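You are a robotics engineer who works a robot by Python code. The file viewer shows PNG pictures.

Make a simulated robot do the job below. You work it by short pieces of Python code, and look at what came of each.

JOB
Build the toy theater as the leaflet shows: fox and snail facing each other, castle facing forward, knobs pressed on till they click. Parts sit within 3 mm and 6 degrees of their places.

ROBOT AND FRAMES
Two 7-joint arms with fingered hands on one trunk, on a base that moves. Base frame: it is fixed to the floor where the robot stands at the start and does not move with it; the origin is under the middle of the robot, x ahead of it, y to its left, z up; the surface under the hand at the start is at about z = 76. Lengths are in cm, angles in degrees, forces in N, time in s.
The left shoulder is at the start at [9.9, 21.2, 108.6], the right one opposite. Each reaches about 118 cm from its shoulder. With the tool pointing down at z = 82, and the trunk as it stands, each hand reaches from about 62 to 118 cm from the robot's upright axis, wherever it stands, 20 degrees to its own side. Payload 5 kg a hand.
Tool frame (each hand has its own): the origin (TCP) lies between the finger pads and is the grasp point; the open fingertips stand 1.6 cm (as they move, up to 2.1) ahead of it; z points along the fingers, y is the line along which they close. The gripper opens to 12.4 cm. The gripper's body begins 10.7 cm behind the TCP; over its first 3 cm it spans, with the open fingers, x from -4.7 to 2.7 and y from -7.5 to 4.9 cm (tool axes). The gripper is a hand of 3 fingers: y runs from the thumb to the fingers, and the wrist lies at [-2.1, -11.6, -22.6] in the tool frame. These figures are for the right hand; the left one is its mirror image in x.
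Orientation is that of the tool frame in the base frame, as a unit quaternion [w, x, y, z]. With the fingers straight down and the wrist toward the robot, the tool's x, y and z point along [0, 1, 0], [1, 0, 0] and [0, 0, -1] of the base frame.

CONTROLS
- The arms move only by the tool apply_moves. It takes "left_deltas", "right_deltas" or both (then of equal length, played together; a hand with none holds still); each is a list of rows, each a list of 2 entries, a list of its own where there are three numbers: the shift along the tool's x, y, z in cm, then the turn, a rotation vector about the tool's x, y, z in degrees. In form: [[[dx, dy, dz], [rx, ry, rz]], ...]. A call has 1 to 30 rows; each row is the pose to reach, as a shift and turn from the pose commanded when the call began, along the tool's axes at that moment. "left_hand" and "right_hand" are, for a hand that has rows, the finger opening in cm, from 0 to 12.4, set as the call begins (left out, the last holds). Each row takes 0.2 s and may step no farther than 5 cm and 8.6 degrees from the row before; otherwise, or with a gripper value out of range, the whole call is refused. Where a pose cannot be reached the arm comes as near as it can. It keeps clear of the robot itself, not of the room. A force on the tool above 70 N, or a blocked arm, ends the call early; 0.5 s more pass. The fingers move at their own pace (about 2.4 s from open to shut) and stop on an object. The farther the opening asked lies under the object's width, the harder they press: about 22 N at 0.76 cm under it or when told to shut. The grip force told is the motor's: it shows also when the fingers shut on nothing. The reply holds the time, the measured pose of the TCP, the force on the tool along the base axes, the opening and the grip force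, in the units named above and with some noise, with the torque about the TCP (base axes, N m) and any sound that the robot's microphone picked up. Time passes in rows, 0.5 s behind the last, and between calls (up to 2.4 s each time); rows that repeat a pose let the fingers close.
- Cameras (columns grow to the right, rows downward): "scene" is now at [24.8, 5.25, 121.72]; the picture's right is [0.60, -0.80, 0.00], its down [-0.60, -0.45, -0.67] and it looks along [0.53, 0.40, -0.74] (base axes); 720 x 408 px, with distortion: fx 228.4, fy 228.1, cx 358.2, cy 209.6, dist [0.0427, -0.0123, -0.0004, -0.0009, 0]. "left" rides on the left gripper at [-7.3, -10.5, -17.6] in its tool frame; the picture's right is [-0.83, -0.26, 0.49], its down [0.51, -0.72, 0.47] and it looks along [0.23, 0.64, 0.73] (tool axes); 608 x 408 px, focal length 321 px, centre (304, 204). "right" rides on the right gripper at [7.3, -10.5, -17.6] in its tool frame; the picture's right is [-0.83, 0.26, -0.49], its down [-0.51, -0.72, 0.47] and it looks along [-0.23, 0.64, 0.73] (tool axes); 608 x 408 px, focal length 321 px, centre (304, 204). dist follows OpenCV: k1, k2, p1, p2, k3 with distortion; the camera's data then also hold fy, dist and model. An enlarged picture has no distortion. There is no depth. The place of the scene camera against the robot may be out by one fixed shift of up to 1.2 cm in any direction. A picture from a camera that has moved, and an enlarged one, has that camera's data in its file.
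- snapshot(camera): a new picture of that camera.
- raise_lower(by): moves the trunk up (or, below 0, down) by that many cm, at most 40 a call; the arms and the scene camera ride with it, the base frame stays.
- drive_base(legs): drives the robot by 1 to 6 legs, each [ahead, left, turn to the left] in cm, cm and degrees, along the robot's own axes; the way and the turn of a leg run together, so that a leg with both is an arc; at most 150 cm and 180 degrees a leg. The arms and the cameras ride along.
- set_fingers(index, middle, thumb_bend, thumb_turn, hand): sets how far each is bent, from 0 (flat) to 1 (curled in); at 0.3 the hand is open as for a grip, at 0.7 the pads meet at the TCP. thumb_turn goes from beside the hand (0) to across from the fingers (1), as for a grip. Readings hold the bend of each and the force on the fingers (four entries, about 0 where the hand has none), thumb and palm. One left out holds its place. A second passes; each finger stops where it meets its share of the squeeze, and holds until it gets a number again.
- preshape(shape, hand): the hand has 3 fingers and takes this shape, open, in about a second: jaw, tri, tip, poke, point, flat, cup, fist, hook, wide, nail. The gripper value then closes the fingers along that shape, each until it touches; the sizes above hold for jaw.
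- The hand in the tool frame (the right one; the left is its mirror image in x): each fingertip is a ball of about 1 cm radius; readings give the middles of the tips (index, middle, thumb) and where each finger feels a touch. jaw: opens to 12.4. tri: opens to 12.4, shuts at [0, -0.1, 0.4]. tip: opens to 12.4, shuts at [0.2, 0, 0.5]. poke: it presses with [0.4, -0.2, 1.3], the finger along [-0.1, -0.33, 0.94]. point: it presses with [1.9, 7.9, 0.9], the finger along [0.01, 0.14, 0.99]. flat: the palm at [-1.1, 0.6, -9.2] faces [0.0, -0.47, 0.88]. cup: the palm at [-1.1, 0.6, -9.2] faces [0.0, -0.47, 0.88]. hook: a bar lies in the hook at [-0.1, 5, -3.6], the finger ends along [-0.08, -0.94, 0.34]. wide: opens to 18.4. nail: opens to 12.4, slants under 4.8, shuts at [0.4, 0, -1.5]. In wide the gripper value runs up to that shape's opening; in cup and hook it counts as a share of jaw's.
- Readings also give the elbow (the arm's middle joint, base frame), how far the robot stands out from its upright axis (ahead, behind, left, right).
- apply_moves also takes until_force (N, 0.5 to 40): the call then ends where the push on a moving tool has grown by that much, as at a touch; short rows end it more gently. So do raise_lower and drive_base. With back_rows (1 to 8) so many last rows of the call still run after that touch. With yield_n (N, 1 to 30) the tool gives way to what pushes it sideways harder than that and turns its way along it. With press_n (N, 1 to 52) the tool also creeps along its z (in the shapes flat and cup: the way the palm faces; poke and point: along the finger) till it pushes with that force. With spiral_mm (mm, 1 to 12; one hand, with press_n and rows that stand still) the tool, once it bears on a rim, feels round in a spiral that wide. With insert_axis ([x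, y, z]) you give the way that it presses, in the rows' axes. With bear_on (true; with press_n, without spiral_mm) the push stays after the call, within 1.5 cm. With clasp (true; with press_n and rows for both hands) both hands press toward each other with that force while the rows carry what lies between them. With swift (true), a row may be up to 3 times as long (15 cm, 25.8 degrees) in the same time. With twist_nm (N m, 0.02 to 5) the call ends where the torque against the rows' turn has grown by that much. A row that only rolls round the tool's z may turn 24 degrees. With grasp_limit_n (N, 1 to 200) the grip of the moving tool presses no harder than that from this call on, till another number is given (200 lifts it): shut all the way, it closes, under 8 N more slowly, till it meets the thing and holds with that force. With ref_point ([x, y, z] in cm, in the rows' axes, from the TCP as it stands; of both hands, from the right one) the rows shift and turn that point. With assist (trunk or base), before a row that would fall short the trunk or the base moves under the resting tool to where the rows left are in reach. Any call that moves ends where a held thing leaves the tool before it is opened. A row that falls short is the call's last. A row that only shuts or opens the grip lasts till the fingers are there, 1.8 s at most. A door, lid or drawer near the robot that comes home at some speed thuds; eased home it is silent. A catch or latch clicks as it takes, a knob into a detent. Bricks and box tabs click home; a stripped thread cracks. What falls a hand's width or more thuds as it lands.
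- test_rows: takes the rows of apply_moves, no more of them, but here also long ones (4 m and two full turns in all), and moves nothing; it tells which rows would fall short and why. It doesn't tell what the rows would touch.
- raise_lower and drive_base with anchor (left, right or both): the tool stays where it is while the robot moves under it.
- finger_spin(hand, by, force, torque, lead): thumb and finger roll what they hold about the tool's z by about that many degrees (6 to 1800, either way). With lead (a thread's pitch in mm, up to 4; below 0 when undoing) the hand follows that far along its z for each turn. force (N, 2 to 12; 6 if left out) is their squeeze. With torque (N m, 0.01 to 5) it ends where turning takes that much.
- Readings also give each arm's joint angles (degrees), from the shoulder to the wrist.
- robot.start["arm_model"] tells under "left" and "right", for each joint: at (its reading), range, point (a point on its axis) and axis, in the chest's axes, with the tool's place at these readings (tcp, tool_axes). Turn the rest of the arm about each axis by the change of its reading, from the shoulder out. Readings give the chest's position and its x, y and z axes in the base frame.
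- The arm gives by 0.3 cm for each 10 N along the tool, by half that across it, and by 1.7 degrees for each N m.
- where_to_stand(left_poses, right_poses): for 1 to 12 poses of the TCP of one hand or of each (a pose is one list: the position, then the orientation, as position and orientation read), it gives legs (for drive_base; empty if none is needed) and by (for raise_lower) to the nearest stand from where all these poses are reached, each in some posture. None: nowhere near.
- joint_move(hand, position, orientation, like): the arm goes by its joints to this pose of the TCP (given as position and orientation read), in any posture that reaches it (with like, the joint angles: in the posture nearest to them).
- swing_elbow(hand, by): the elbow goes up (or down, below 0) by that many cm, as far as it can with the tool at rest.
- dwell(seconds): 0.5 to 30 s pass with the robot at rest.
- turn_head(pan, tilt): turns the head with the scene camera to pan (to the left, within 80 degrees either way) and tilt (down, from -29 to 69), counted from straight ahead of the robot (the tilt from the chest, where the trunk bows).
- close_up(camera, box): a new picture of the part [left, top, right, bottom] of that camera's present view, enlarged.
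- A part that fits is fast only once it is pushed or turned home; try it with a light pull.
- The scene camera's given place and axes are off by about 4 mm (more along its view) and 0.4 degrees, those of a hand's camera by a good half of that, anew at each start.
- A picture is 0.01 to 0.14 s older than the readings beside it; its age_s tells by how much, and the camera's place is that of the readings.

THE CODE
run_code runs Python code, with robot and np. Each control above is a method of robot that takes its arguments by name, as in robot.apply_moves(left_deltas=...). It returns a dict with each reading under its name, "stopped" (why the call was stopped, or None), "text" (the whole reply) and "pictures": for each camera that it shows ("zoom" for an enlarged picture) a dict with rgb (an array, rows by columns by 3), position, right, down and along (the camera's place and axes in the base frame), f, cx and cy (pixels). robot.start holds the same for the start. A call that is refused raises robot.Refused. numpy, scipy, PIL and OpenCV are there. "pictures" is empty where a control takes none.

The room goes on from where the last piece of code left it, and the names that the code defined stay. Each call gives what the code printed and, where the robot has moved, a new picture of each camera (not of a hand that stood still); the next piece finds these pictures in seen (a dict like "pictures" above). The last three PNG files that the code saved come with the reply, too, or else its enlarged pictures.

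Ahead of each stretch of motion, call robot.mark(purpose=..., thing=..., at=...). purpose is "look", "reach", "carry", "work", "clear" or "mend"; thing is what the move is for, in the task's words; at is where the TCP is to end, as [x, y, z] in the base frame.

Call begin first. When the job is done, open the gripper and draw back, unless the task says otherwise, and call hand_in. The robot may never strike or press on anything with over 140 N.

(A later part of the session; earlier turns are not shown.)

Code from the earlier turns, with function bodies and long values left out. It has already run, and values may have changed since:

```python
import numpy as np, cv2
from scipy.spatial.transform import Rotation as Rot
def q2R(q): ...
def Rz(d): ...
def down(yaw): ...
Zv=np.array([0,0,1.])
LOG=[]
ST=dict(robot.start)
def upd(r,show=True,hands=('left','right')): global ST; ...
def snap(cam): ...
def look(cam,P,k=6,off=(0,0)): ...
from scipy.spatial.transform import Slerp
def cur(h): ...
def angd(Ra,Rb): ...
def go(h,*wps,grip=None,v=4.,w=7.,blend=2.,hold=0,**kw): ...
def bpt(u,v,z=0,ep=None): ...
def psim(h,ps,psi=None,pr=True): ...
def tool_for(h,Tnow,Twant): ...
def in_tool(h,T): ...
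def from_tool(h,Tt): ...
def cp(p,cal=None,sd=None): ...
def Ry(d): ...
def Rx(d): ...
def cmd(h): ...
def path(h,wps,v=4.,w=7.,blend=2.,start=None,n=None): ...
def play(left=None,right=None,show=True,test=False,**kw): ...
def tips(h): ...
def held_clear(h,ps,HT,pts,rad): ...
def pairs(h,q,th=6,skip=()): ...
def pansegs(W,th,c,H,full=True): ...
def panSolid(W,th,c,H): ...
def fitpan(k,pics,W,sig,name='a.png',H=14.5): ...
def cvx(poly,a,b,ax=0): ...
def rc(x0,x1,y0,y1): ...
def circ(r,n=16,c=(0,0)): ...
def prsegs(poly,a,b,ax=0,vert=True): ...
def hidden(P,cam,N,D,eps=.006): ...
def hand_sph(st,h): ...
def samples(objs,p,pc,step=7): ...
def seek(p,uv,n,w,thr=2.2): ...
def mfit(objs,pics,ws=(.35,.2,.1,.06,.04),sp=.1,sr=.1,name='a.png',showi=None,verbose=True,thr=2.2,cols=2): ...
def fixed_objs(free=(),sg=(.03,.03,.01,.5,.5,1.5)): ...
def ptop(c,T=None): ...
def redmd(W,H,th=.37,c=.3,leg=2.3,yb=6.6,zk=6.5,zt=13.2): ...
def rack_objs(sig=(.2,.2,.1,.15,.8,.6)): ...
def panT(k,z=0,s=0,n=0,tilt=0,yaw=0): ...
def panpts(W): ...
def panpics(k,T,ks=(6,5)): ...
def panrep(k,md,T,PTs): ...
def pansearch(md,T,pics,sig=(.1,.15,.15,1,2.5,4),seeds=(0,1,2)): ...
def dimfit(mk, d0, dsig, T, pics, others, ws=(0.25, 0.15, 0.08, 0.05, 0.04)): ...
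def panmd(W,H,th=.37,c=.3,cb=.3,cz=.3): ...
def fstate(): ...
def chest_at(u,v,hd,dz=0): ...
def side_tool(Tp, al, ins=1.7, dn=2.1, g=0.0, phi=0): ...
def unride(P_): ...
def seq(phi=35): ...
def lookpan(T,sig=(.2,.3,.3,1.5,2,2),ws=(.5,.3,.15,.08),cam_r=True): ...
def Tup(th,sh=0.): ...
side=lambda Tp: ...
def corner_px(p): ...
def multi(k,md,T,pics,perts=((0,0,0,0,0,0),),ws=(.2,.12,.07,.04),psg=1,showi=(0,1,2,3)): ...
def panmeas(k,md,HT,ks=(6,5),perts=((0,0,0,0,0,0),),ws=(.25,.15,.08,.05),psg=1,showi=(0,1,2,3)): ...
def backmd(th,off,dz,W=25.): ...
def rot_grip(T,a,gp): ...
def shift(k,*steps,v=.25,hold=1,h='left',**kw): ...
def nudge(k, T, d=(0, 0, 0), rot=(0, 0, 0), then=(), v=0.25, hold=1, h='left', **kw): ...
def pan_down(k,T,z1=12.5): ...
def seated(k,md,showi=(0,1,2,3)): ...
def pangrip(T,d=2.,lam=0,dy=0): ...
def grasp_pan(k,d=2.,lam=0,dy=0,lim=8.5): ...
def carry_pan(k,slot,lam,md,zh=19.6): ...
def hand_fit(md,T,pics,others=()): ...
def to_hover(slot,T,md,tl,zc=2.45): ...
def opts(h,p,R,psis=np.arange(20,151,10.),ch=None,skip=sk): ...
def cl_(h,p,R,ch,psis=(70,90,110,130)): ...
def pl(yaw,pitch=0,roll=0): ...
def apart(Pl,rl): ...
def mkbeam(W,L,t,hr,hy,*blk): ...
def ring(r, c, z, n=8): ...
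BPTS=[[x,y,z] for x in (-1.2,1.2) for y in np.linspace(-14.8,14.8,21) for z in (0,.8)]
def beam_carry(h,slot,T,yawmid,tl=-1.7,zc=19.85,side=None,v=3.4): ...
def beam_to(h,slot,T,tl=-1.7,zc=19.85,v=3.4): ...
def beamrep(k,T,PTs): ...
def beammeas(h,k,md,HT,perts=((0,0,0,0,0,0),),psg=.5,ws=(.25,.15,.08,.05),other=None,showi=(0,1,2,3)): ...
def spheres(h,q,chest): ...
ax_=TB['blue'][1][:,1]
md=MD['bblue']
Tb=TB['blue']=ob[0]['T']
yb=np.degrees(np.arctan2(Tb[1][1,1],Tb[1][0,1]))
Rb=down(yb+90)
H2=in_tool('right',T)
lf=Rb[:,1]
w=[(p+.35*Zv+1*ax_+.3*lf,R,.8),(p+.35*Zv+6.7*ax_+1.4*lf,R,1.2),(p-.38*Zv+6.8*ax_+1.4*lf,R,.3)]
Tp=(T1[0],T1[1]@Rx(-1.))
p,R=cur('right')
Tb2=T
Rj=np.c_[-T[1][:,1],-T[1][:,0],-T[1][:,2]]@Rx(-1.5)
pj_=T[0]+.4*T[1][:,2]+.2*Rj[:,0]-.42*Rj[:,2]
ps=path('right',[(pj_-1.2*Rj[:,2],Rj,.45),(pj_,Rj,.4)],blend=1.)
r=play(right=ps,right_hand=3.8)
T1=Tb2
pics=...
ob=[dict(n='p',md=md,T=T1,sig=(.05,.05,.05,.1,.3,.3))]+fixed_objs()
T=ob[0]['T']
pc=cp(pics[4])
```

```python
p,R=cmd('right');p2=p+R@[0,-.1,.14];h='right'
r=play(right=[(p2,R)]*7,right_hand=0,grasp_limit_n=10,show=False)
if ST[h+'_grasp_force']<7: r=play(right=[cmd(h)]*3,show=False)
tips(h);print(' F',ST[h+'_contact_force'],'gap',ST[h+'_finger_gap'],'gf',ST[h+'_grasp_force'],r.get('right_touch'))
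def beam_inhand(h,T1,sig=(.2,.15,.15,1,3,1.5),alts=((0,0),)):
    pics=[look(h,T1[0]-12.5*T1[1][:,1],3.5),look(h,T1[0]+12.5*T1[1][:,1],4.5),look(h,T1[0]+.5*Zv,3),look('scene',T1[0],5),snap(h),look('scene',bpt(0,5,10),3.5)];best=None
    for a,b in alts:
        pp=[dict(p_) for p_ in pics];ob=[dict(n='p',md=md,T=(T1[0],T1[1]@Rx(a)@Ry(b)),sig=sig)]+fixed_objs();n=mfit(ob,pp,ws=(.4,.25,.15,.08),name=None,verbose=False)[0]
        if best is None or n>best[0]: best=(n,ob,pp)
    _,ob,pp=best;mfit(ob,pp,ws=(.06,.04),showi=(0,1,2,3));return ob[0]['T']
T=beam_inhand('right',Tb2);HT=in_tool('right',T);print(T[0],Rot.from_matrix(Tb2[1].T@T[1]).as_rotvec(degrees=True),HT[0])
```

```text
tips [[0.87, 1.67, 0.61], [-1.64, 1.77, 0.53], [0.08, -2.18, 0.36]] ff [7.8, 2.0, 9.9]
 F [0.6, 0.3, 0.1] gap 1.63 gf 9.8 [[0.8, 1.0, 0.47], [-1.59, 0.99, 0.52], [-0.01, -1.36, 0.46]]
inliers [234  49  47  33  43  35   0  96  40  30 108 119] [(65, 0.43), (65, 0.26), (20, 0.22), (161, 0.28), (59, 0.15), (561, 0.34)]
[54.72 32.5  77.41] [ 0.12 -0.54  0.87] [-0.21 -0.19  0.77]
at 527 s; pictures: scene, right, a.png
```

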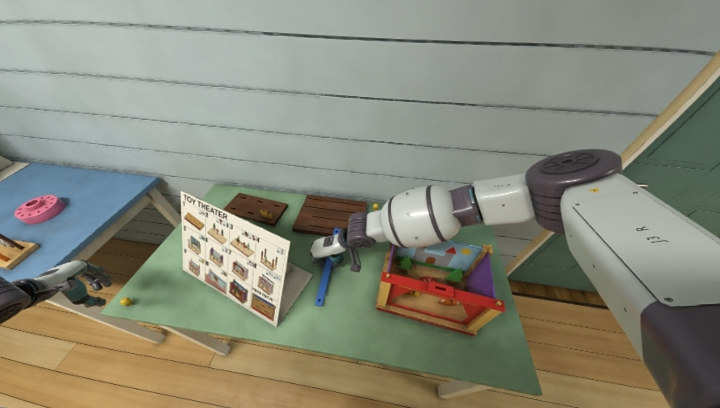

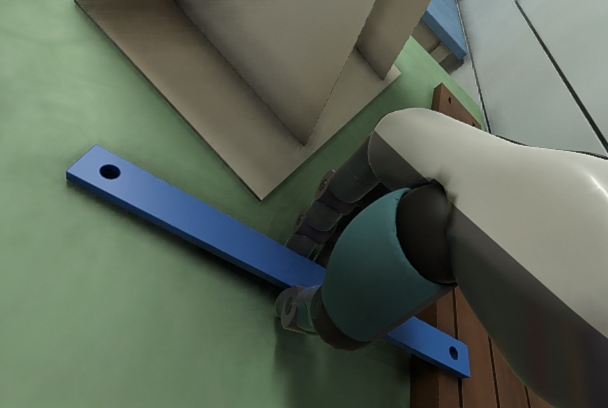

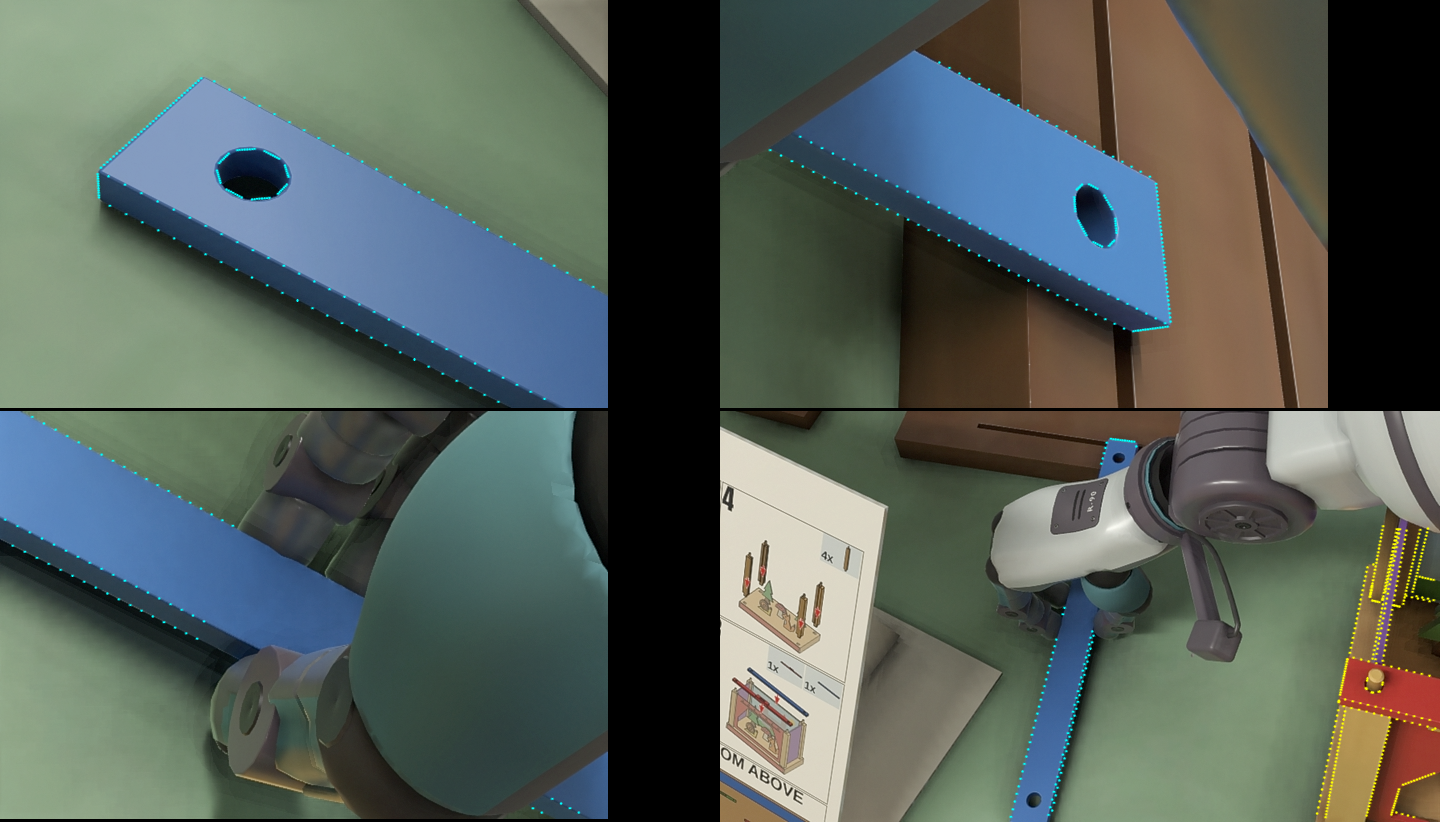

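```python
robot.mark(purpose='carry',thing='blue beam',at=list(map(float,bpt(8.2,0,17.7))))
p,R=cmd('right');Rl=down(yb+90)@Rx(-1.5);sl=Slerp([0,1],Rot.from_matrix([R,Rl]))
ps=path('right',[(p+1.2*Zv,R,.6),(p+4*Zv,sl(.4).as_matrix(),1.5),(p+12*Zv-.5*Rb[:,1],Rl,2.8)],blend=1.5);o_=psim('right',ps);print(held_clear('right',ps[3:],HT,BPTS,0))
r=play(right=ps);tips('right');print(r.get('right_touch'))
T=beam_inhand('right',from_tool('right',HT));H2=in_tool('right',T);print(T[0],'in-hand change',(H2[0]-HT[0])@HT[1],Rot.from_matrix(HT[1].T@H2[1]).as_rotvec(degrees=True))
HT=H2;ps,hc=beam_to('right','back',T);print(play(right=ps,test=True))
```

```text
unreach 0 min (3.1, 'fore-postBL') psi [107, 107, 107] end q [  94.   23. -117.  102.   84.  -25.   -7.] marg 26
(2.4, 'rack', 0)
t 528.9 stopped in row 8 (right hand): the held thing left the tool; the commanded pose is now the measured one {}
  right p [54.85, 32.53, 84.71] F [1.0, 0.9, 1.0] gap 0.41 err [ 0.25  0.44 -5.45] 2.4 psi 113 (6.8, 'cam-postFL') [  94   18 -124   99   75  -17    2]
  tips [[0.83, 1.05, 0.5], [-1.59, 1.2, 0.49], [-0.04, -1.41, 0.39]] ff [0.1, 0.1, 0.0]
None
inliers [ 39 116  45  32  33  32   0 126  57  30 102 117] [(5, 1.87), (17, 0.06), (7, 1.4), (168, 0.36), (17, 0.35), (606, 0.31)]
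[55.25 32.31 84.02] in-hand change [0.19 0.03 0.07] [0.25 1.87 0.73]
unreach 0 min (2.5, 'tip-back') psi [113, 113, 109, 105, 105, 105, 105] end q [  99.   43. -111.   95.  121.  -90. -121.] marg 23
21 (2.1, 'postBL', 17)
every row is in reach
right fingertips at the last pose, as now bent (base frame): [[71.1, 0.5, 98.9], [70.1, 2.9, 98.8], [73.1, 2.1, 99.0]]
at 529 s; pictures: scene, right, a.png
```

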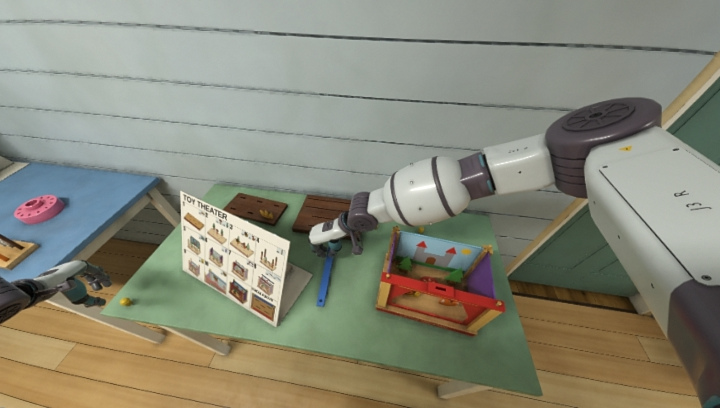

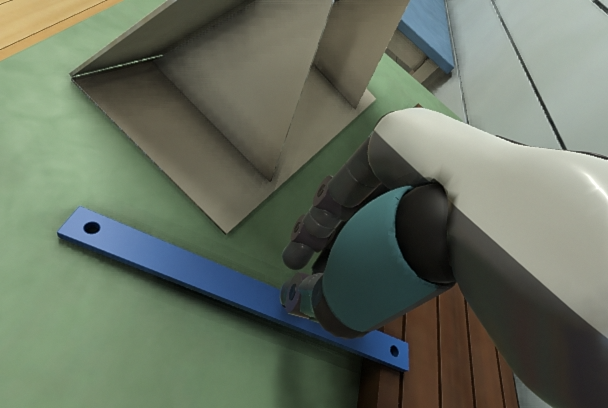

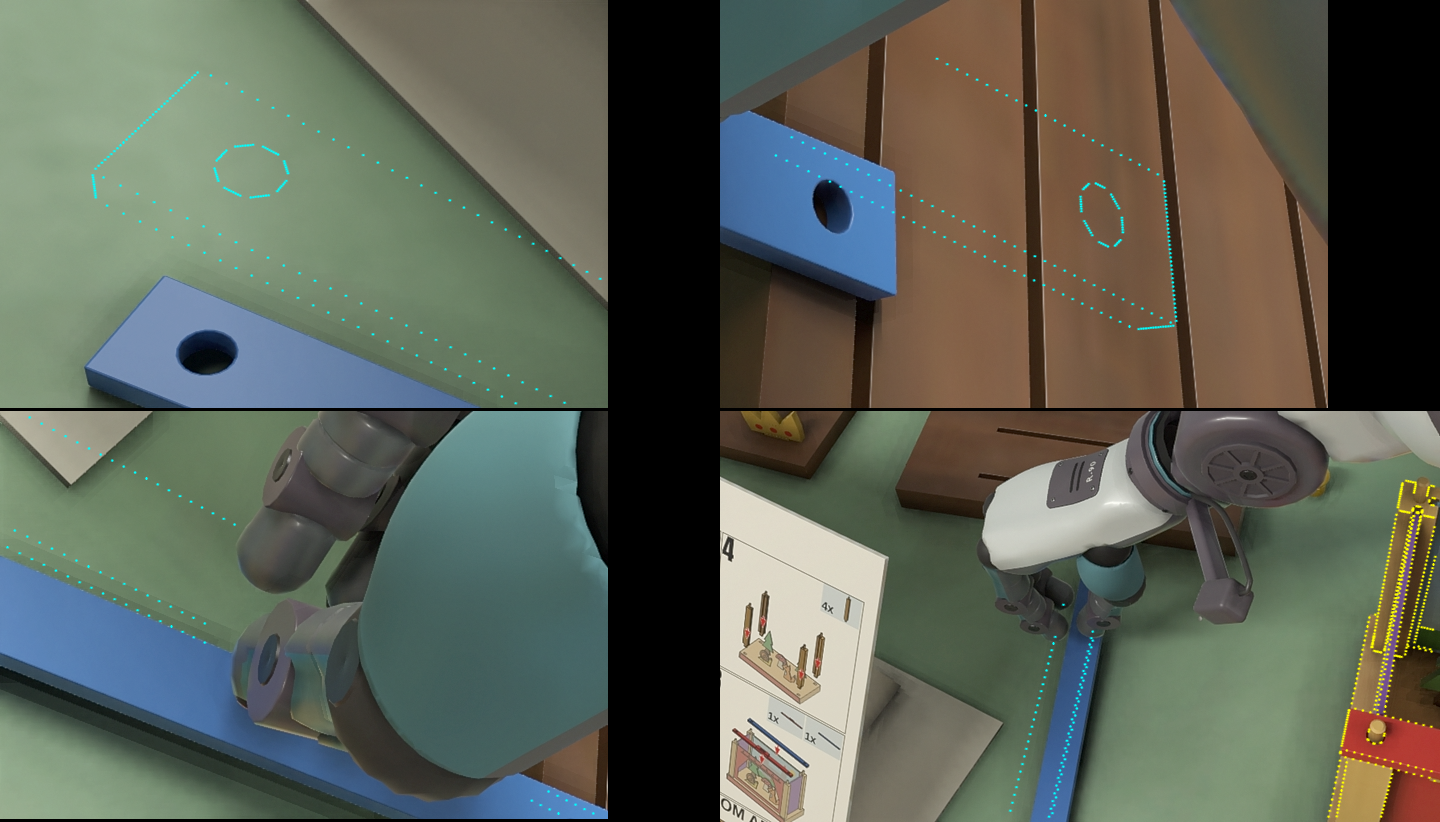

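```python
print(r['text'][:1800])
T1=(Tb2[0]-.9*Rb[:,1],Tb2[1]);best=None
pics=[look('right',T1[0]-12.5*T1[1][:,1],3.5),look('right',T1[0]+12.5*T1[1][:,1],4.5),look('right',T1[0]+.5*Zv,3),look('scene',T1[0],5),snap('right'),look('scene',bpt(0,5,10),3.5)]
for dx in (-.4,0,.4):
  for yw in (-1.5,0,1.5):
    pp=[dict(p_) for p_ in pics];ob=[dict(n='p',md=md,T=(T1[0]+dx*T1[1][:,0],Rz(yw)@T1[1]),sig=(.4,.4,.1,.3,.5,2))]+fixed_objs();n=mfit(ob,pp,ws=(.45,.25,.15,.08),name=None,verbose=False)[0]
    if best is None or n>best[0]: best=(n,ob,pp)
_,ob,pp=best;mfit(ob,pp,ws=(.06,.04),showi=(0,1,2,3));T=ob[0]['T'];print((T[0]-Tb2[0])@Tb2[1],Rot.from_matrix(Tb2[1].T@T[1]).as_rotvec(degrees=True))
```

```text
t: 528.9
left_position: [8.79, 78.97, 85.14]
left_orientation: [0.0, 0.238, 0.971, 0.002]
left_contact_force: [0.2, -0.3, 0.6]
left_ft_torque: [0.01, 0.03, 0.03]
left_finger_gap: 3.58
left_grasp_force: 0.1
left_shape: jaw
left_bend: [0.58, 0.58, 0.59, 1.0]
left_finger forces: [0.0, 0.0, 0.0, 0.0, 0.0, 0.0]
left_fingertips: [[-0.86, 2.79, 0.56], [1.43, 2.82, 0.48], [0.03, -3.01, 0.44]]
left_joint angles: [107.3, 110.4, -134.4, 102.8, 36.8, -29.9, 63.1]
left_elbow: [-27.87, 48.38, 132.51]
right_position: [54.85, 32.53, 84.71]
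right_orientation: [0.018, -0.205, 0.978, 0.017]
right_contact_force: [1.0, 0.9, 1.0]
right_ft_torque: [-0.09, 0.08, 0.0]
right_finger_gap: 0.41
right_grasp_force: 0.1
right_shape: jaw
right_bend: [0.7, 0.68, 0.68, 1.0]
right_finger forces: [0.1, 0.1, 0.1, 0.0, 0.0, 0.0]
right_fingertips: [[0.83, 1.05, 0.5], [-1.59, 1.2, 0.49], [-0.04, -1.41, 0.39]]
right_joint angles: [94.2, 18.3, -124.5, 98.9, 75.3, -17.0, 1.9]
right_elbow: [71.23, -12.94, 132.36]
right joints allow a turn about the tool's z of: [0.0, 0.0]
trunk travel left (down, up): [-55.9, 0.4]
robot x, y, heading: [14.58, -5.32, 27.6]
stands out: [60.6, 26.0, 83.5, 42.1]
chest position: [13.25, -5.5, 137.85]
chest axes: [[0.8767, 0.4612, -0.1368], [-0.4656, 0.885, 0.0], [0.1211, 0.0637, 0.9906]]
head pan, tilt: [5.1, 48.1]
stopped in row 8 (right hand): the held thing left the tool; the commanded pose is now the measured one
inliers [240 120  46  32  44  35   0 129  57  29 113 123] [(63, 0.23), (46, 0.19), (34, 0.13), (241, 0.36), (50, 0.15), (639, 0.31)]
[0.07 0.02 0.04] [ 0.25 -0.16  3.66]
at 529 s; pictures: a.png
```

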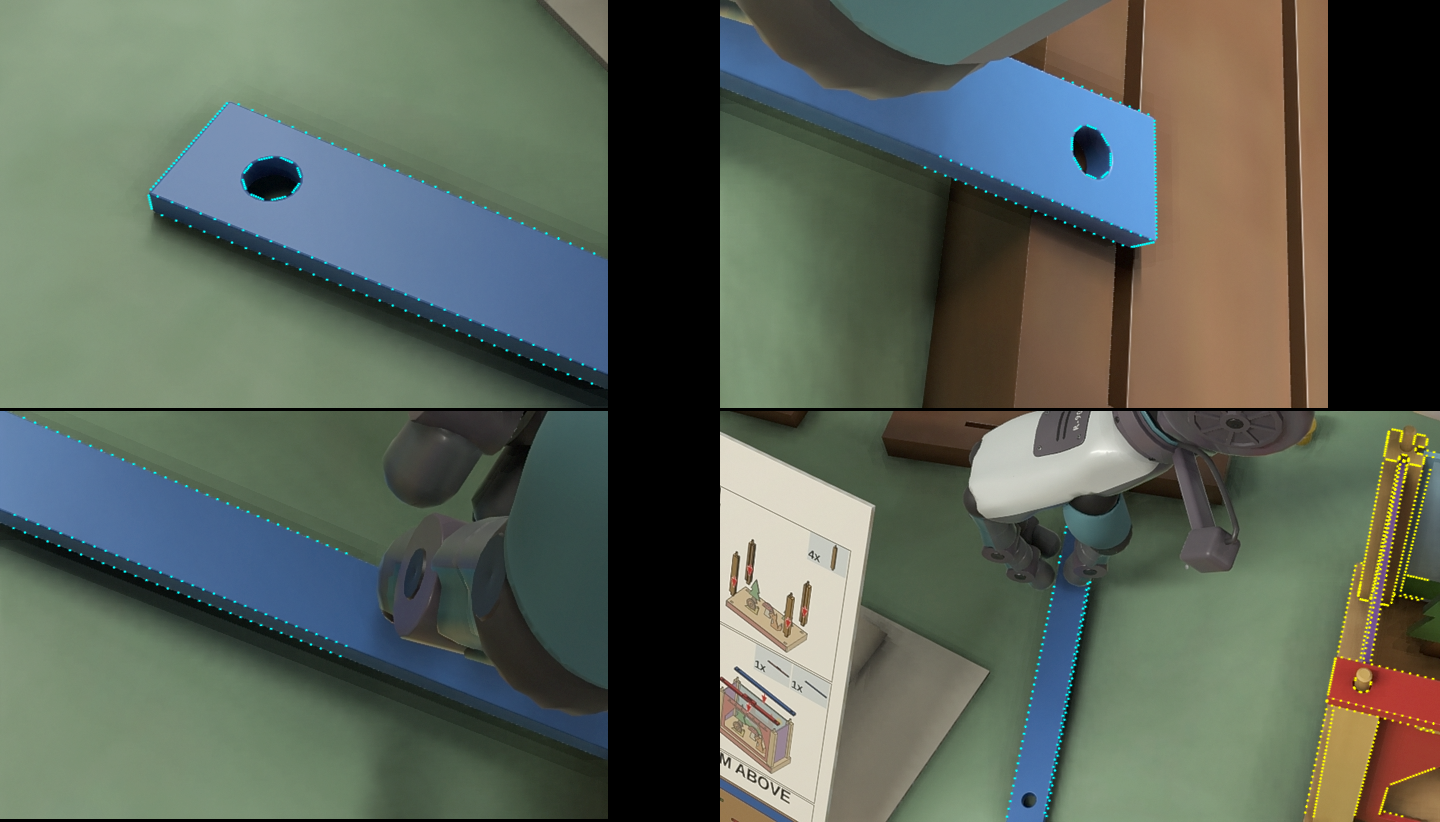

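```python
print(type(LOG),len(LOG),type(LOG[-1]))
for e in LOG[-22:]:
    if isinstance(e,dict): print(e.get('t'),e.get('right_finger_gap'),e.get('right_grasp_force'),e.get('right_bend'),e.get('right_fingertips'),e.get('right_finger forces'),e.get('right_touch'),[k for k in e if k not in robot.start and 'allow' not in k and 'touch' not in k])
    else: print(str(e)[:300])
```

```text
<class 'list'> 204 <class 'dict'>
476.1 3.33 0.1 [0.6, 0.59, 0.59, 1.0] [[0.78, 2.52, 0.43], [-1.5, 2.61, 0.48], [0.01, -2.71, 0.31]] [0.0, 0.0, 0.1, 0.0, 0.0, 0.1] None []
479.1 3.42 0.1 [0.6, 0.6, 0.59, 1.0] [[0.78, 2.52, 0.43], [-1.57, 2.59, 0.5], [0.01, -2.71, 0.31]] [0.1, 0.9, 0.0, 0.1, 0.0, 0.1] [None, [-1.78, 5.85, -1.31], None] ['stopped in row 10 (right hand)']
481.3 2.25 13.1 [0.64, 0.64, 0.62, 1.0] [[0.9, 1.9, 0.55], [-1.61, 1.96, 0.5], [-0.05, -1.98, 0.33]] [6.1, 4.3, 0.0, 0.1, 10.0, 0.0] [[0.88, 1.17, 0.48], [-1.62, 1.21, 0.51], [0.0, -1.2, 0.3]] ['left_mean force', 'right_mean force']
483.4 2.24 12.2 [0.64, 0.65, 0.62, 1.0] [[0.9, 1.9, 0.55], [-1.56, 1.89, 0.44], [0.07, -2.11, 0.35]] [5.7, 4.5, 0.0, 0.0, 10.3, 0.0] [[0.92, 1.21, 0.55], [-1.47, 1.11, 0.41], [0.02, -1.32, 0.34]] []
487.6 2.24 12.0 [0.64, 0.65, 0.62, 1.0] [[0.9, 1.9, 0.55], [-1.56, 1.89, 0.44], [0.07, -2.11, 0.35]] [5.7, 4.5, 0.0, 0.1, 10.2, 0.0] [[0.95, 1.22, 0.5], [-1.53, 1.1, 0.45], [0.12, -1.26, 0.3]] []
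488.9 2.24 12.2 [0.64, 0.65, 0.62, 1.0] [[0.9, 1.9, 0.55], [-1.56, 1.89, 0.44], [0.07, -2.11, 0.35]] [5.7, 4.5, 0.1, 0.0, 10.2, 0.0] [[0.94, 1.2, 0.48], [-1.47, 1.09, 0.39], [0.1, -1.37, 0.29]] []
490.5 2.24 12.1 [0.64, 0.65, 0.62, 1.0] [[0.9, 1.9, 0.55], [-1.56, 1.89, 0.44], [0.07, -2.11, 0.35]] [5.7, 4.5, 0.0, 0.0, 10.3, 0.1] [[0.85, 1.2, 0.5], [-1.45, 1.07, 0.43], [0.12, -1.27, 0.28]] []
492.1 2.25 11.7 [0.64, 0.65, 0.62, 1.0] [[0.9, 1.9, 0.55], [-1.56, 1.89, 0.44], [0.07, -2.11, 0.35]] [6.5, 4.2, 0.1, 0.0, 10.6, 0.0] [[0.89, 1.21, 0.44], [-1.44, 1.09, 0.4], [0.11, -1.32, 0.3]] []
494.2 2.33 11.8 [0.65, 0.65, 0.62, 1.0] [[0.86, 1.86, 0.46], [-1.56, 1.89, 0.44], [0.07, -2.11, 0.35]] [6.2, 4.7, 0.0, 0.0, 10.8, 0.0] [[0.9, 1.13, 0.45], [-1.46, 1.15, 0.43], [0.06, -1.37, 0.31]] ['stopped in row 7 (right hand)']
497.0 3.76 0.1 [0.59, 0.59, 0.57, 1.0] [[0.96, 2.8, 0.46], [-1.54, 2.71, 0.44], [0.04, -2.94, 0.29]] [0.0, 0.0, 0.0, 0.1, 0.0, 0.0] None []
499.8 3.76 0.0 [0.59, 0.59, 0.57, 1.0] [[0.96, 2.8, 0.46], [-1.54, 2.71, 0.44], [0.04, -2.94, 0.29]] [0.1, 0.0, 0.0, 0.0, 0.1, 0.0] None []
500.7 11.13 0.0 [0.31, 0.92, 0.34, 0.98] [[-0.02, 7.05, 0.28], [-1.23, -0.54, -5.35], [-0.04, -7.06, 0.39]] [0.0, 0.1, 0.0, 0.0, 0.0, 0.0] None []
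508.8 3.54 0.0 [0.7, 0.93, 0.5, 1.0] [[0.43, 2.7, -1.47], [-1.35, -0.39, -5.76], [0.25, -2.99, -1.64]] [0.1, 0.0, 0.1, 0.1, 0.1, 0.1] None []
512.4 3.61 0.2 [0.7, 0.93, 0.5, 1.0] [[0.39, 2.74, -1.49], [-1.35, -0.39, -5.76], [0.25, -2.99, -1.64]] [1.0, 0.0, 0.0, 0.0, 0.0, 0.1] [[0.89, 2.29, -0.43], None, None] ['stopped in row 14 (right hand)']
516.0 1.83 6.7 [0.73, 1.0, 0.5, 1.0] [[0.52, 1.62, -1.54], [-1.29, -0.29, -7.04], [0.35, -2.13, -1.72]] [5.4, 0.0, 0.1, 0.0, 6.0, 0.0] [[0.39, 0.95, -1.14], None, [0.19, -1.32, -1.25]] ['left_mean force', 'right_mean force']
517.5 1.57 6.6 [0.73, 1.0, 0.5, 1.0] [[0.51, 1.61, -1.41], [-1.29, -0.29, -7.04], [0.32, -2.23, -1.57]] [4.6, 0.0, 0.0, 0.1, 5.1, 0.1] [[0.07, 0.93, -0.58], None, [-0.28, -1.49, -0.63]] []
519.6 1.58 6.6 [0.73, 1.0, 0.5, 1.0] [[0.49, 1.73, -1.34], [-1.29, -0.29, -7.04], [0.32, -2.23, -1.57]] [5.3, 0.0, 0.1, 0.1, 6.7, 0.0] [[0.11, 1.02, -0.68], None, [-0.12, -1.37, -0.58]] []
521.7 4.36 0.1 [0.66, 0.93, 0.47, 1.0] [[0.38, 3.19, -1.51], [-1.28, -0.4, -5.67], [0.3, -3.32, -1.58]] [0.0, 0.0, 0.1, 0.0, 0.1, 0.0] None []
522.6 11.42 0.1 [0.33, 0.32, 0.34, 0.97] [[0.82, 6.79, 0.48], [-1.54, 6.85, 0.52], [0.09, -7.15, 0.35]] [0.0, 0.0, 0.0, 0.0, 0.1, 0.0] None []
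525.3 3.75 0.1 [0.58, 0.58, 0.58, 1.0] [[0.81, 2.76, 0.45], [-1.64, 2.88, 0.55], [0.04, -3.01, 0.37]] [0.0, 0.1, 0.0, 0.0, 0.0, 0.0] None []
527.0 1.63 9.8 [0.65, 0.65, 0.63, 1.0] [[0.87, 1.67, 0.61], [-1.64, 1.77, 0.53], [0.08, -2.18, 0.36]] [7.8, 2.0, 0.0, 0.0, 9.9, 0.1] [[0.8, 1.0, 0.47], [-1.59, 0.99, 0.52], [-0.01, -1.36, 0.46]] ['left_mean force', 'right_mean force']
528.9 0.41 0.1 [0.7, 0.68, 0.68, 1.0] [[0.83, 1.05, 0.5], [-1.59, 1.2, 0.49], [-0.04, -1.41, 0.39]] [0.1, 0.1, 0.1, 0.0, 0.0, 0.0] None ['stopped in row 8 (right hand)']
at 529 s; pictures: none, as the robot has not moved
```

```python
Tb2=T;Rj=np.c_[-T[1][:,1],-T[1][:,0],-T[1][:,2]]@Rx(-2.7);pj_=T[0]+.36*T[1][:,2]+.3*Rj[:,0]-.43*Rj[:,2]+.05*Rj[:,1]
robot.mark(purpose='mend',thing='blue beam',at=list(map(float,pj_)))
ps=path('right',[(pj_-3.2*Rj[:,2],Rj,.9),(pj_-1.*Rj[:,2],Rj,.7),(pj_,Rj,.35)],blend=1.);o_=psim('right',ps);print(len(ps))
r=play(right=ps,right_hand=3.6);print((cur('right')[0]-pj_)@Rj);tips('right')
def cam_in_tool(h,T,pic):
    # object's pose in the tool frame by way of the hand camera alone (free of the arm's reading noise)
    a=cp(pic);b=cp({k:v for k,v in pic.items() if k!='dc'});Ma=np.c_[a['right'],a['down'],a['along']];Mb=np.c_[b['right'],b['down'],b['along']]
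    Q=Mb@Ma.T;T2=(b['position']+Q@(T[0]-a['position']),Q@T[1]);p=np.array(pic['st'][h+'_position']);R=q2R(pic['st'][h+'_orientation']);return (T2[0]-p)@R,R.T@T2[1]
T1=Tb2;pics=[look('right',T1[0]-12.5*T1[1][:,1],3.5),look('right',T1[0]+12.5*T1[1][:,1],5),look('right',T1[0]+1*Zv,3),look('scene',T1[0],5),snap('right'),look('scene',bpt(0,5,10),3.5)]
ob=[dict(n='p',md=md,T=T1,sig=(.05,.05,.05,.1,.3,.3))]+fixed_objs();mfit(ob,pics,ws=(.3,.15,.08,.05),showi=(2,3));T=ob[0]['T']
a=cam_in_tool('right',T,pics[4]);print(in_tool('right',T)[0],a[0],a[1][:,0])
```

```text
unreach 0 min (2.8, 'fore-postBL') psi [113, 113, 113, 113] end q [  88.   17. -126.   94.   65.  -14.    3.] marg 21
11
t 531.5 None {}
  right p [54.11, 32.39, 77.97] F [0.5, -0.6, -0.4] gap 3.65 err [-0.25 -0.12 -0.3 ] 0.3 psi 111 (2.8, 'fore-postBL') [  87   17 -125   94   66  -15    1]
[ 0.31 -0.    0.27]
  tips [[0.94, 2.79, 0.49], [-1.6, 2.96, 0.5], [-0.02, -2.92, 0.25]] ff [0.1, 0.0, 0.0]
inliers [244  56  47  33  42  35   0 103  44  30 108 121] [(65, 0.48), (75, 0.41), (19, 0.14), (177, 0.33), (58, 0.16), (584, 0.33)]
[-0.58 -0.07  0.55] [-0.56 -0.24  0.61] [ 0.01 -1.   -0.04]
at 531 s; pictures: scene, right, a.png
```

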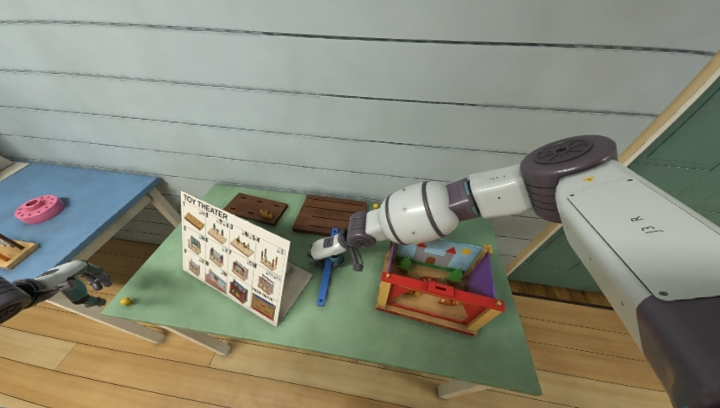

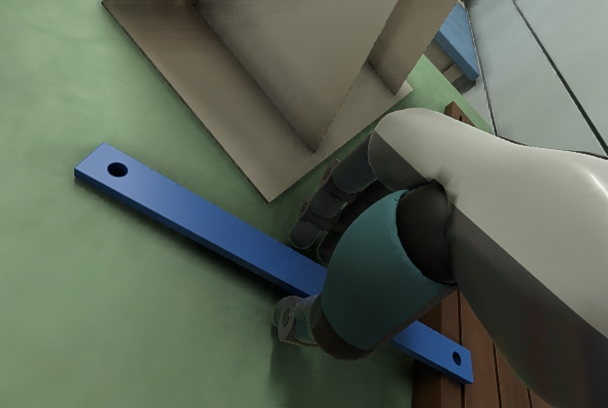

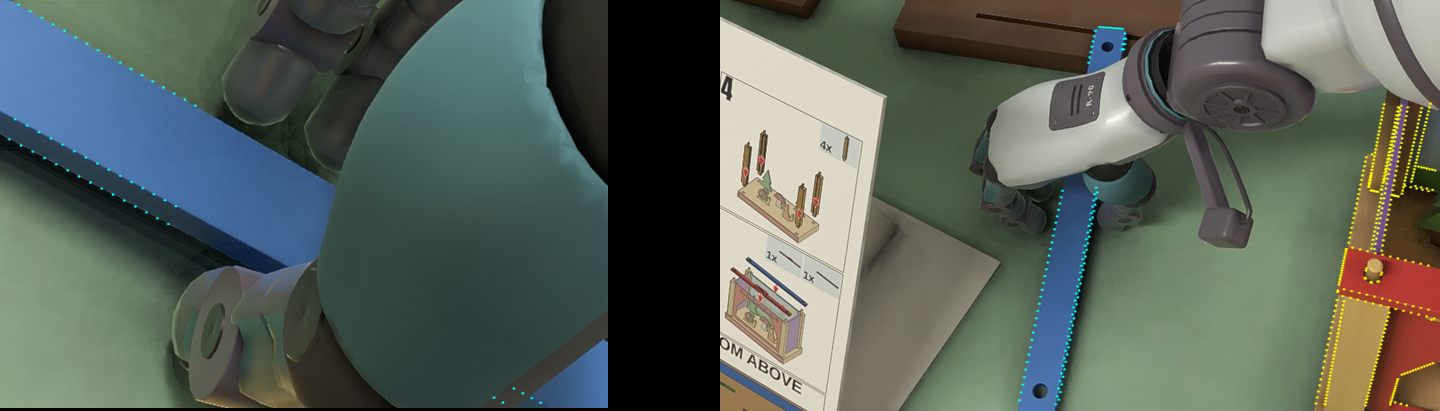

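```python
p,R=cmd('right');p2=p+R@[.05,-.08,-.22];h='right'
r=play(right=[(p2,R)]*12,right_hand=0,grasp_limit_n=6,show=False)
def gs(h,r): print(' F',ST[h+'_contact_force'],'gap',ST[h+'_finger_gap'],'gf',ST[h+'_grasp_force'],'bend',ST[h+'_bend'],'touch',r.get(h+'_touch'));tips(h)
gs(h,r)
def beam_inhand(h,T1,sig=(.2,.15,.15,1,3,1.5),alts=((0,0),)):
    pics=[look(h,T1[0]-12.5*T1[1][:,1],3.5),look(h,T1[0]+12.5*T1[1][:,1],4.5),look(h,T1[0]+.5*Zv,4),look('scene',T1[0],6),snap(h),look('scene',bpt(0,5,10),3.5)];best=None
    for a,b in alts:
        pp=[dict(p_) for p_ in pics];ob=[dict(n='p',md=md,T=(T1[0],T1[1]@Rx(a)@Ry(b)),sig=sig)]+fixed_objs();n=mfit(ob,pp,ws=(.4,.25,.15,.08),name=None,verbose=False)[0]
        if best is None or n>best[0]: best=(n,ob,pp)
    _,ob,pp=best;mfit(ob,pp,ws=(.06,.04),showi=(0,1,2,3));a=cam_in_tool(h,ob[0]['T'],pp[4]);print('in tool (camera)',a[0],'roll %.1f pitch %.1f yaw %.1f'%tuple(np.degrees([a[1][2,0],a[1][2,1],a[1][0,0]])));return ob[0]['T']
T=beam_inhand('right',Tb2);HT=in_tool('right',T);print(T[0],Rot.from_matrix(Tb2[1].T@T[1]).as_rotvec(degrees=True),HT[0])
```

```text
F [0.3, 1.2, 0.5] gap 2.0 gf 5.9 bend [0.64, 0.64, 0.63, 1.0] touch [[0.83, 1.17, 0.54], [-1.51, 1.03, 0.43], [0.02, -1.23, 0.42]]
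  tips [[0.89, 1.81, 0.42], [-1.55, 1.89, 0.38], [0.02, -2.15, 0.41]] ff [3.7, 1.7, 5.2]
inliers [224  32  47  33  30  34   0  99  24  30 101 115] [(62, 0.53), (66, 0.32), (12, 0.42), (72, 0.23), (54, 0.12), (582, 0.35)]
in tool (camera) [-0.67 -0.15  0.93] roll -2.1 pitch 0.4 yaw 0.4
[54.69 32.62 77.51] [-0.41  0.48 -0.3 ] [-0.58 -0.06  0.95]
at 534 s; pictures: scene, right, a.png
```

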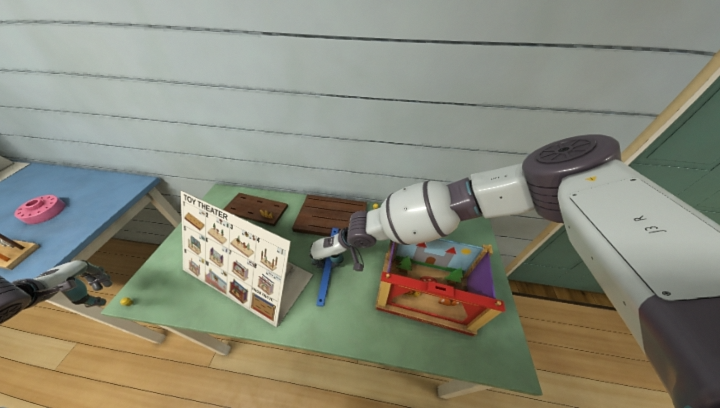

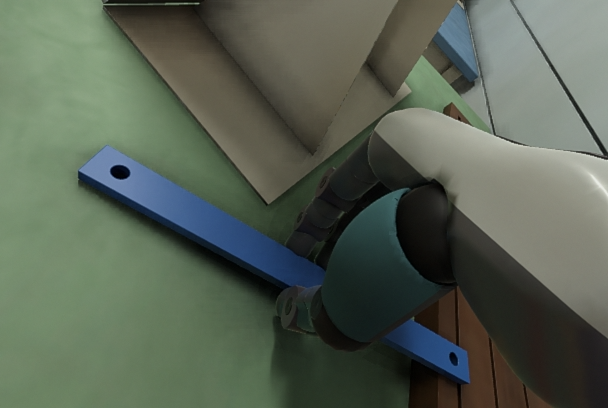

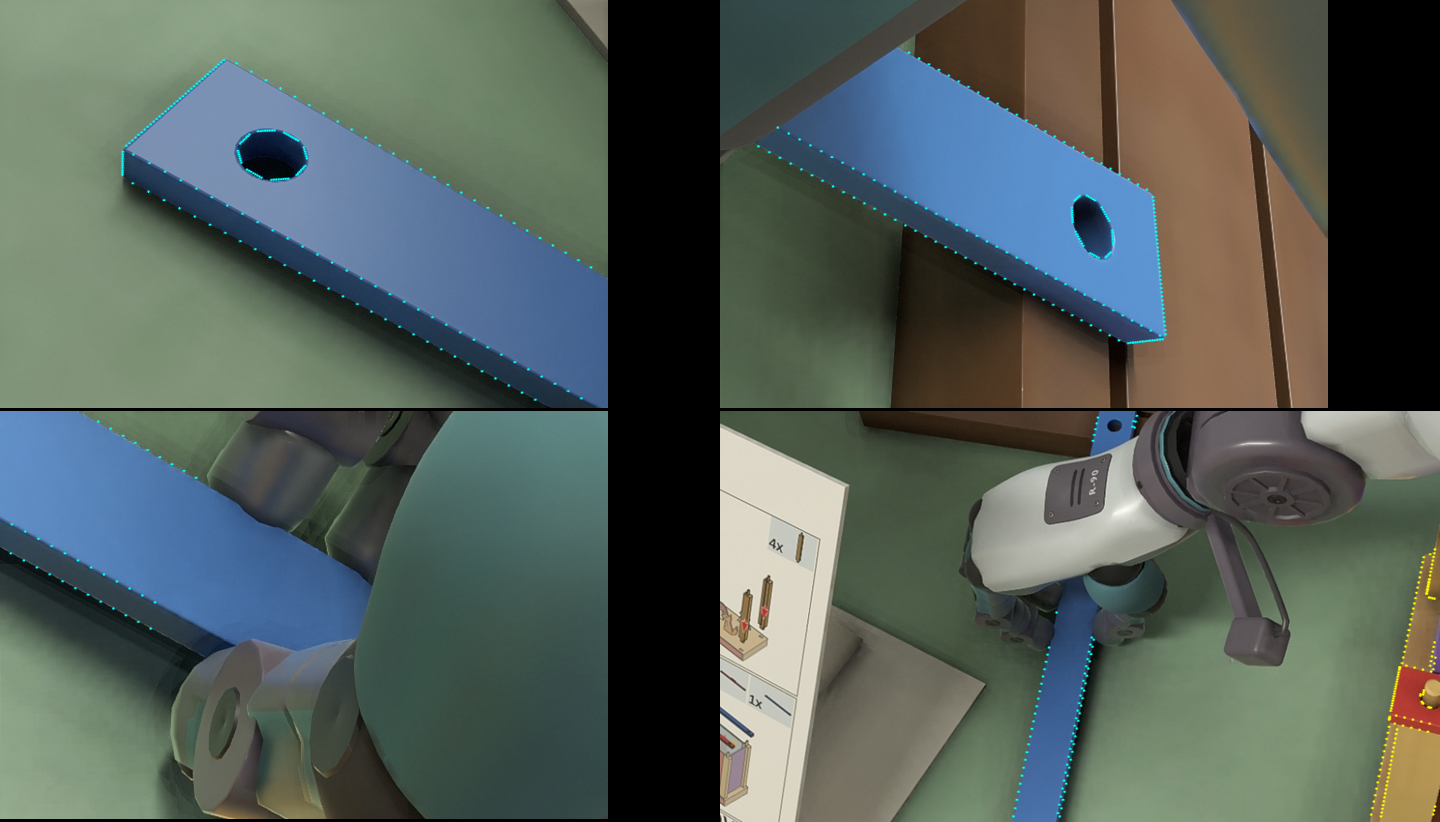

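```python
p,R=cmd('right');r=go('right',(p+.7*Zv,R,.18),blend=.5,hold=3);gs('right',r)
T=beam_inhand('right',from_tool('right',HT),alts=((0,0),(0,5),(0,-5)));H2=in_tool('right',T);print(T[0],'in-hand change',(H2[0]-HT[0])@HT[1],Rot.from_matrix(HT[1].T@H2[1]).as_rotvec(degrees=True))
```

```text
t 535.6 None {'right_mean force': [0.08, -0.18, -0.23]}
  right p [54.06, 32.42, 79.03] F [0.2, 0.2, -0.6] gap 1.97 err [-0.13  0.07 -0.05] 0.0 psi 112 (3.5, 'fore-postBL') [  88   18 -125   96   66  -15    2]
 F [0.2, 0.2, -0.6] gap 1.97 gf 6.3 bend [0.64, 0.64, 0.63, 1.0] touch [[0.86, 0.99, 0.48], [-1.56, 1.1, 0.32], [0.04, -1.36, 0.41]]
  tips [[0.89, 1.81, 0.42], [-1.55, 1.89, 0.38], [0.02, -2.15, 0.41]] ff [3.4, 1.8, 5.2]
inliers [218  31  45  33  29  34   0 103  22  30 103 117] [(63, 0.63), (67, 0.32), (12, 0.47), (65, 0.22), (54, 0.09), (584, 0.34)]
in tool (camera) [-0.7  -0.16  0.93] roll -1.9 pitch -0.2 yaw -0.2
[54.81 32.61 78.15] in-hand change [0.14 0.08 0.01] [0.62 0.13 0.64]
at 536 s; pictures: scene, right, a.png
```

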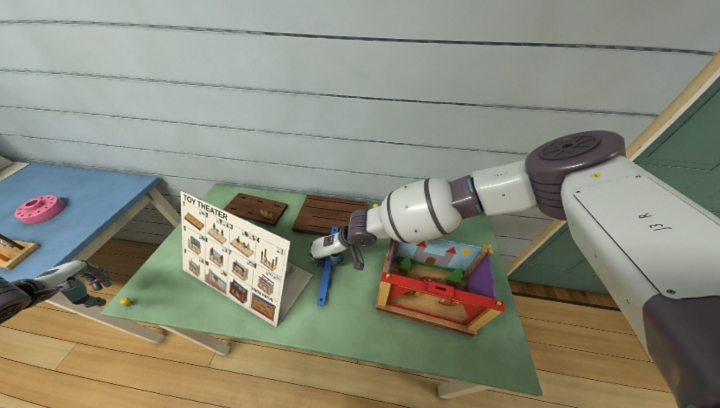

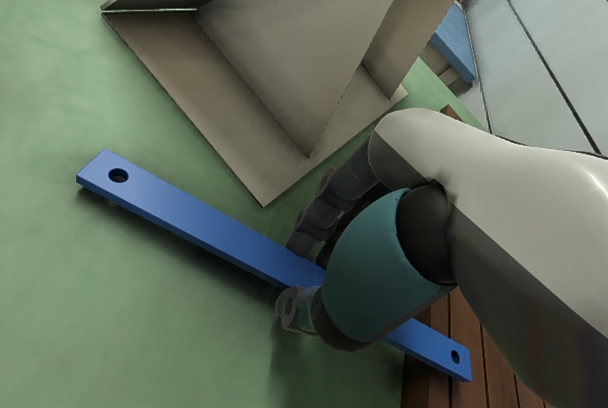

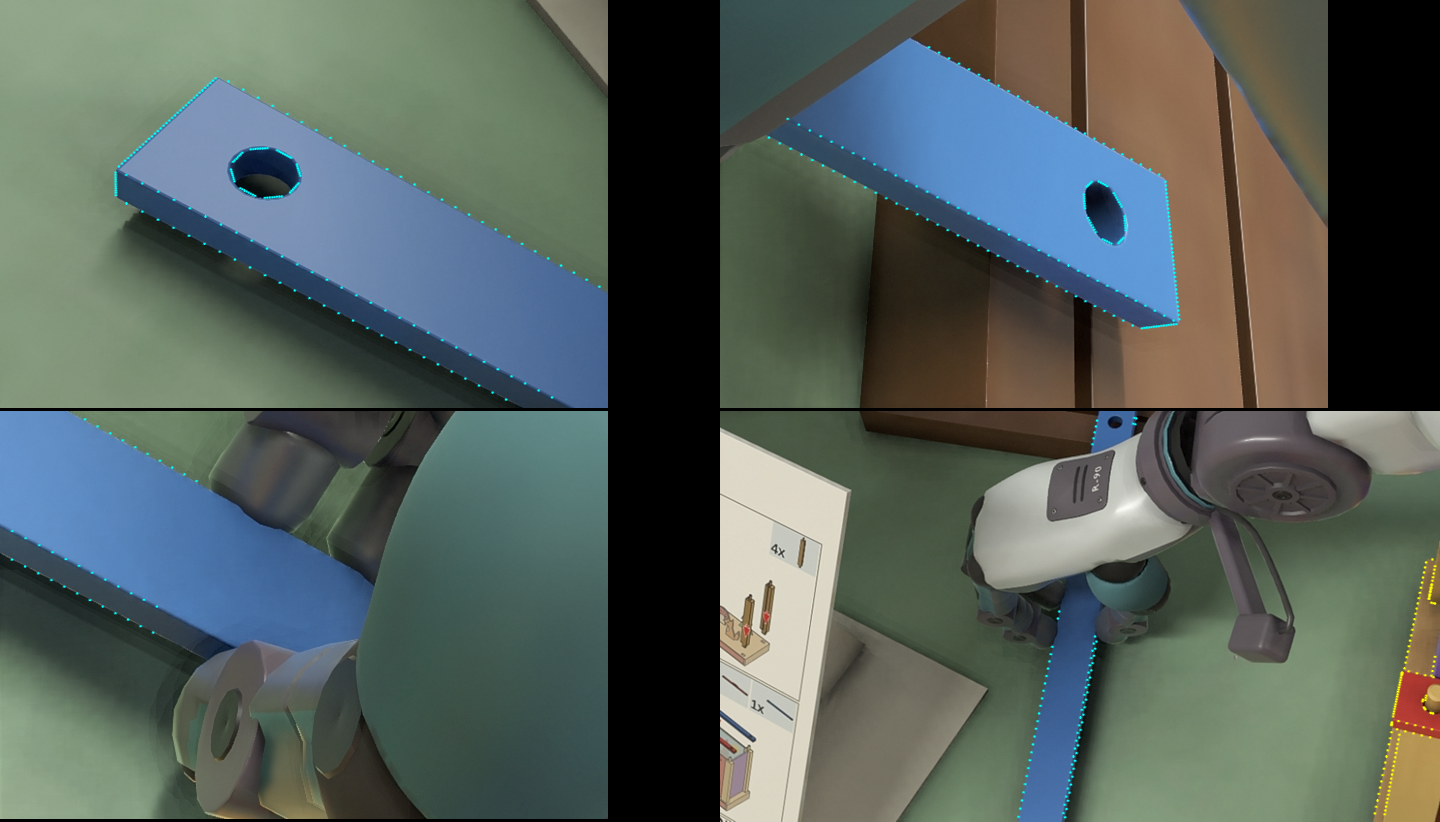

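```python
HT=H2;robot.mark(purpose='carry',thing='blue beam',at=list(map(float,bpt(8.2,0,17.8))))
p,R=cmd('right');yw=np.degrees(np.arctan2(T[1][1,0],T[1][0,0]));a=tool_for('right',T,(T[0]+4.5*Zv,Rz(yw)))
r=go('right',a+(.6,),blend=2,w=1,hold=2);gs('right',r)
T=beam_inhand('right',from_tool('right',HT),alts=((0,0),(0,5),(0,-5)));H2=in_tool('right',T);print(T[0],'in-hand change',(H2[0]-HT[0])@HT[1],Rot.from_matrix(HT[1].T@H2[1]).as_rotvec(degrees=True))
```

```text
t 538.1 None {'right_mean force': [0.03, -0.06, -0.54]}
  right p [54.03, 32.42, 83.48] F [0.2, 0.1, -0.3] gap 1.97 err [-0.12 -0.05 -0.13] 0.3 psi 109 (6.1, 'cam-postFL') [  90   19 -121   96   90  -20  -17]
 F [0.2, 0.1, -0.3] gap 1.97 gf 5.8 bend [0.64, 0.64, 0.62, 1.0] touch [[0.84, 1.07, 0.56], [-1.51, 1.0, 0.48], [0.01, -1.32, 0.41]]
  tips [[0.89, 1.81, 0.42], [-1.53, 1.85, 0.51], [0.02, -2.25, 0.26]] ff [3.8, 1.8, 5.4]
inliers [191  54  45  33  26  32   0 121  24  30 102 109] [(63, 0.35), (62, 0.27), (12, 0.68), (57, 0.34), (54, 0.32), (627, 0.32)]
in tool (camera) [-0.54 -0.08  1.06] roll -3.0 pitch 0.7 yaw -0.2
[54.54 32.58 82.4 ] in-hand change [-0.08 -0.13 -0.13] [-0.93 -1.14 -0.07]
at 538 s; pictures: scene, right, a.png
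```

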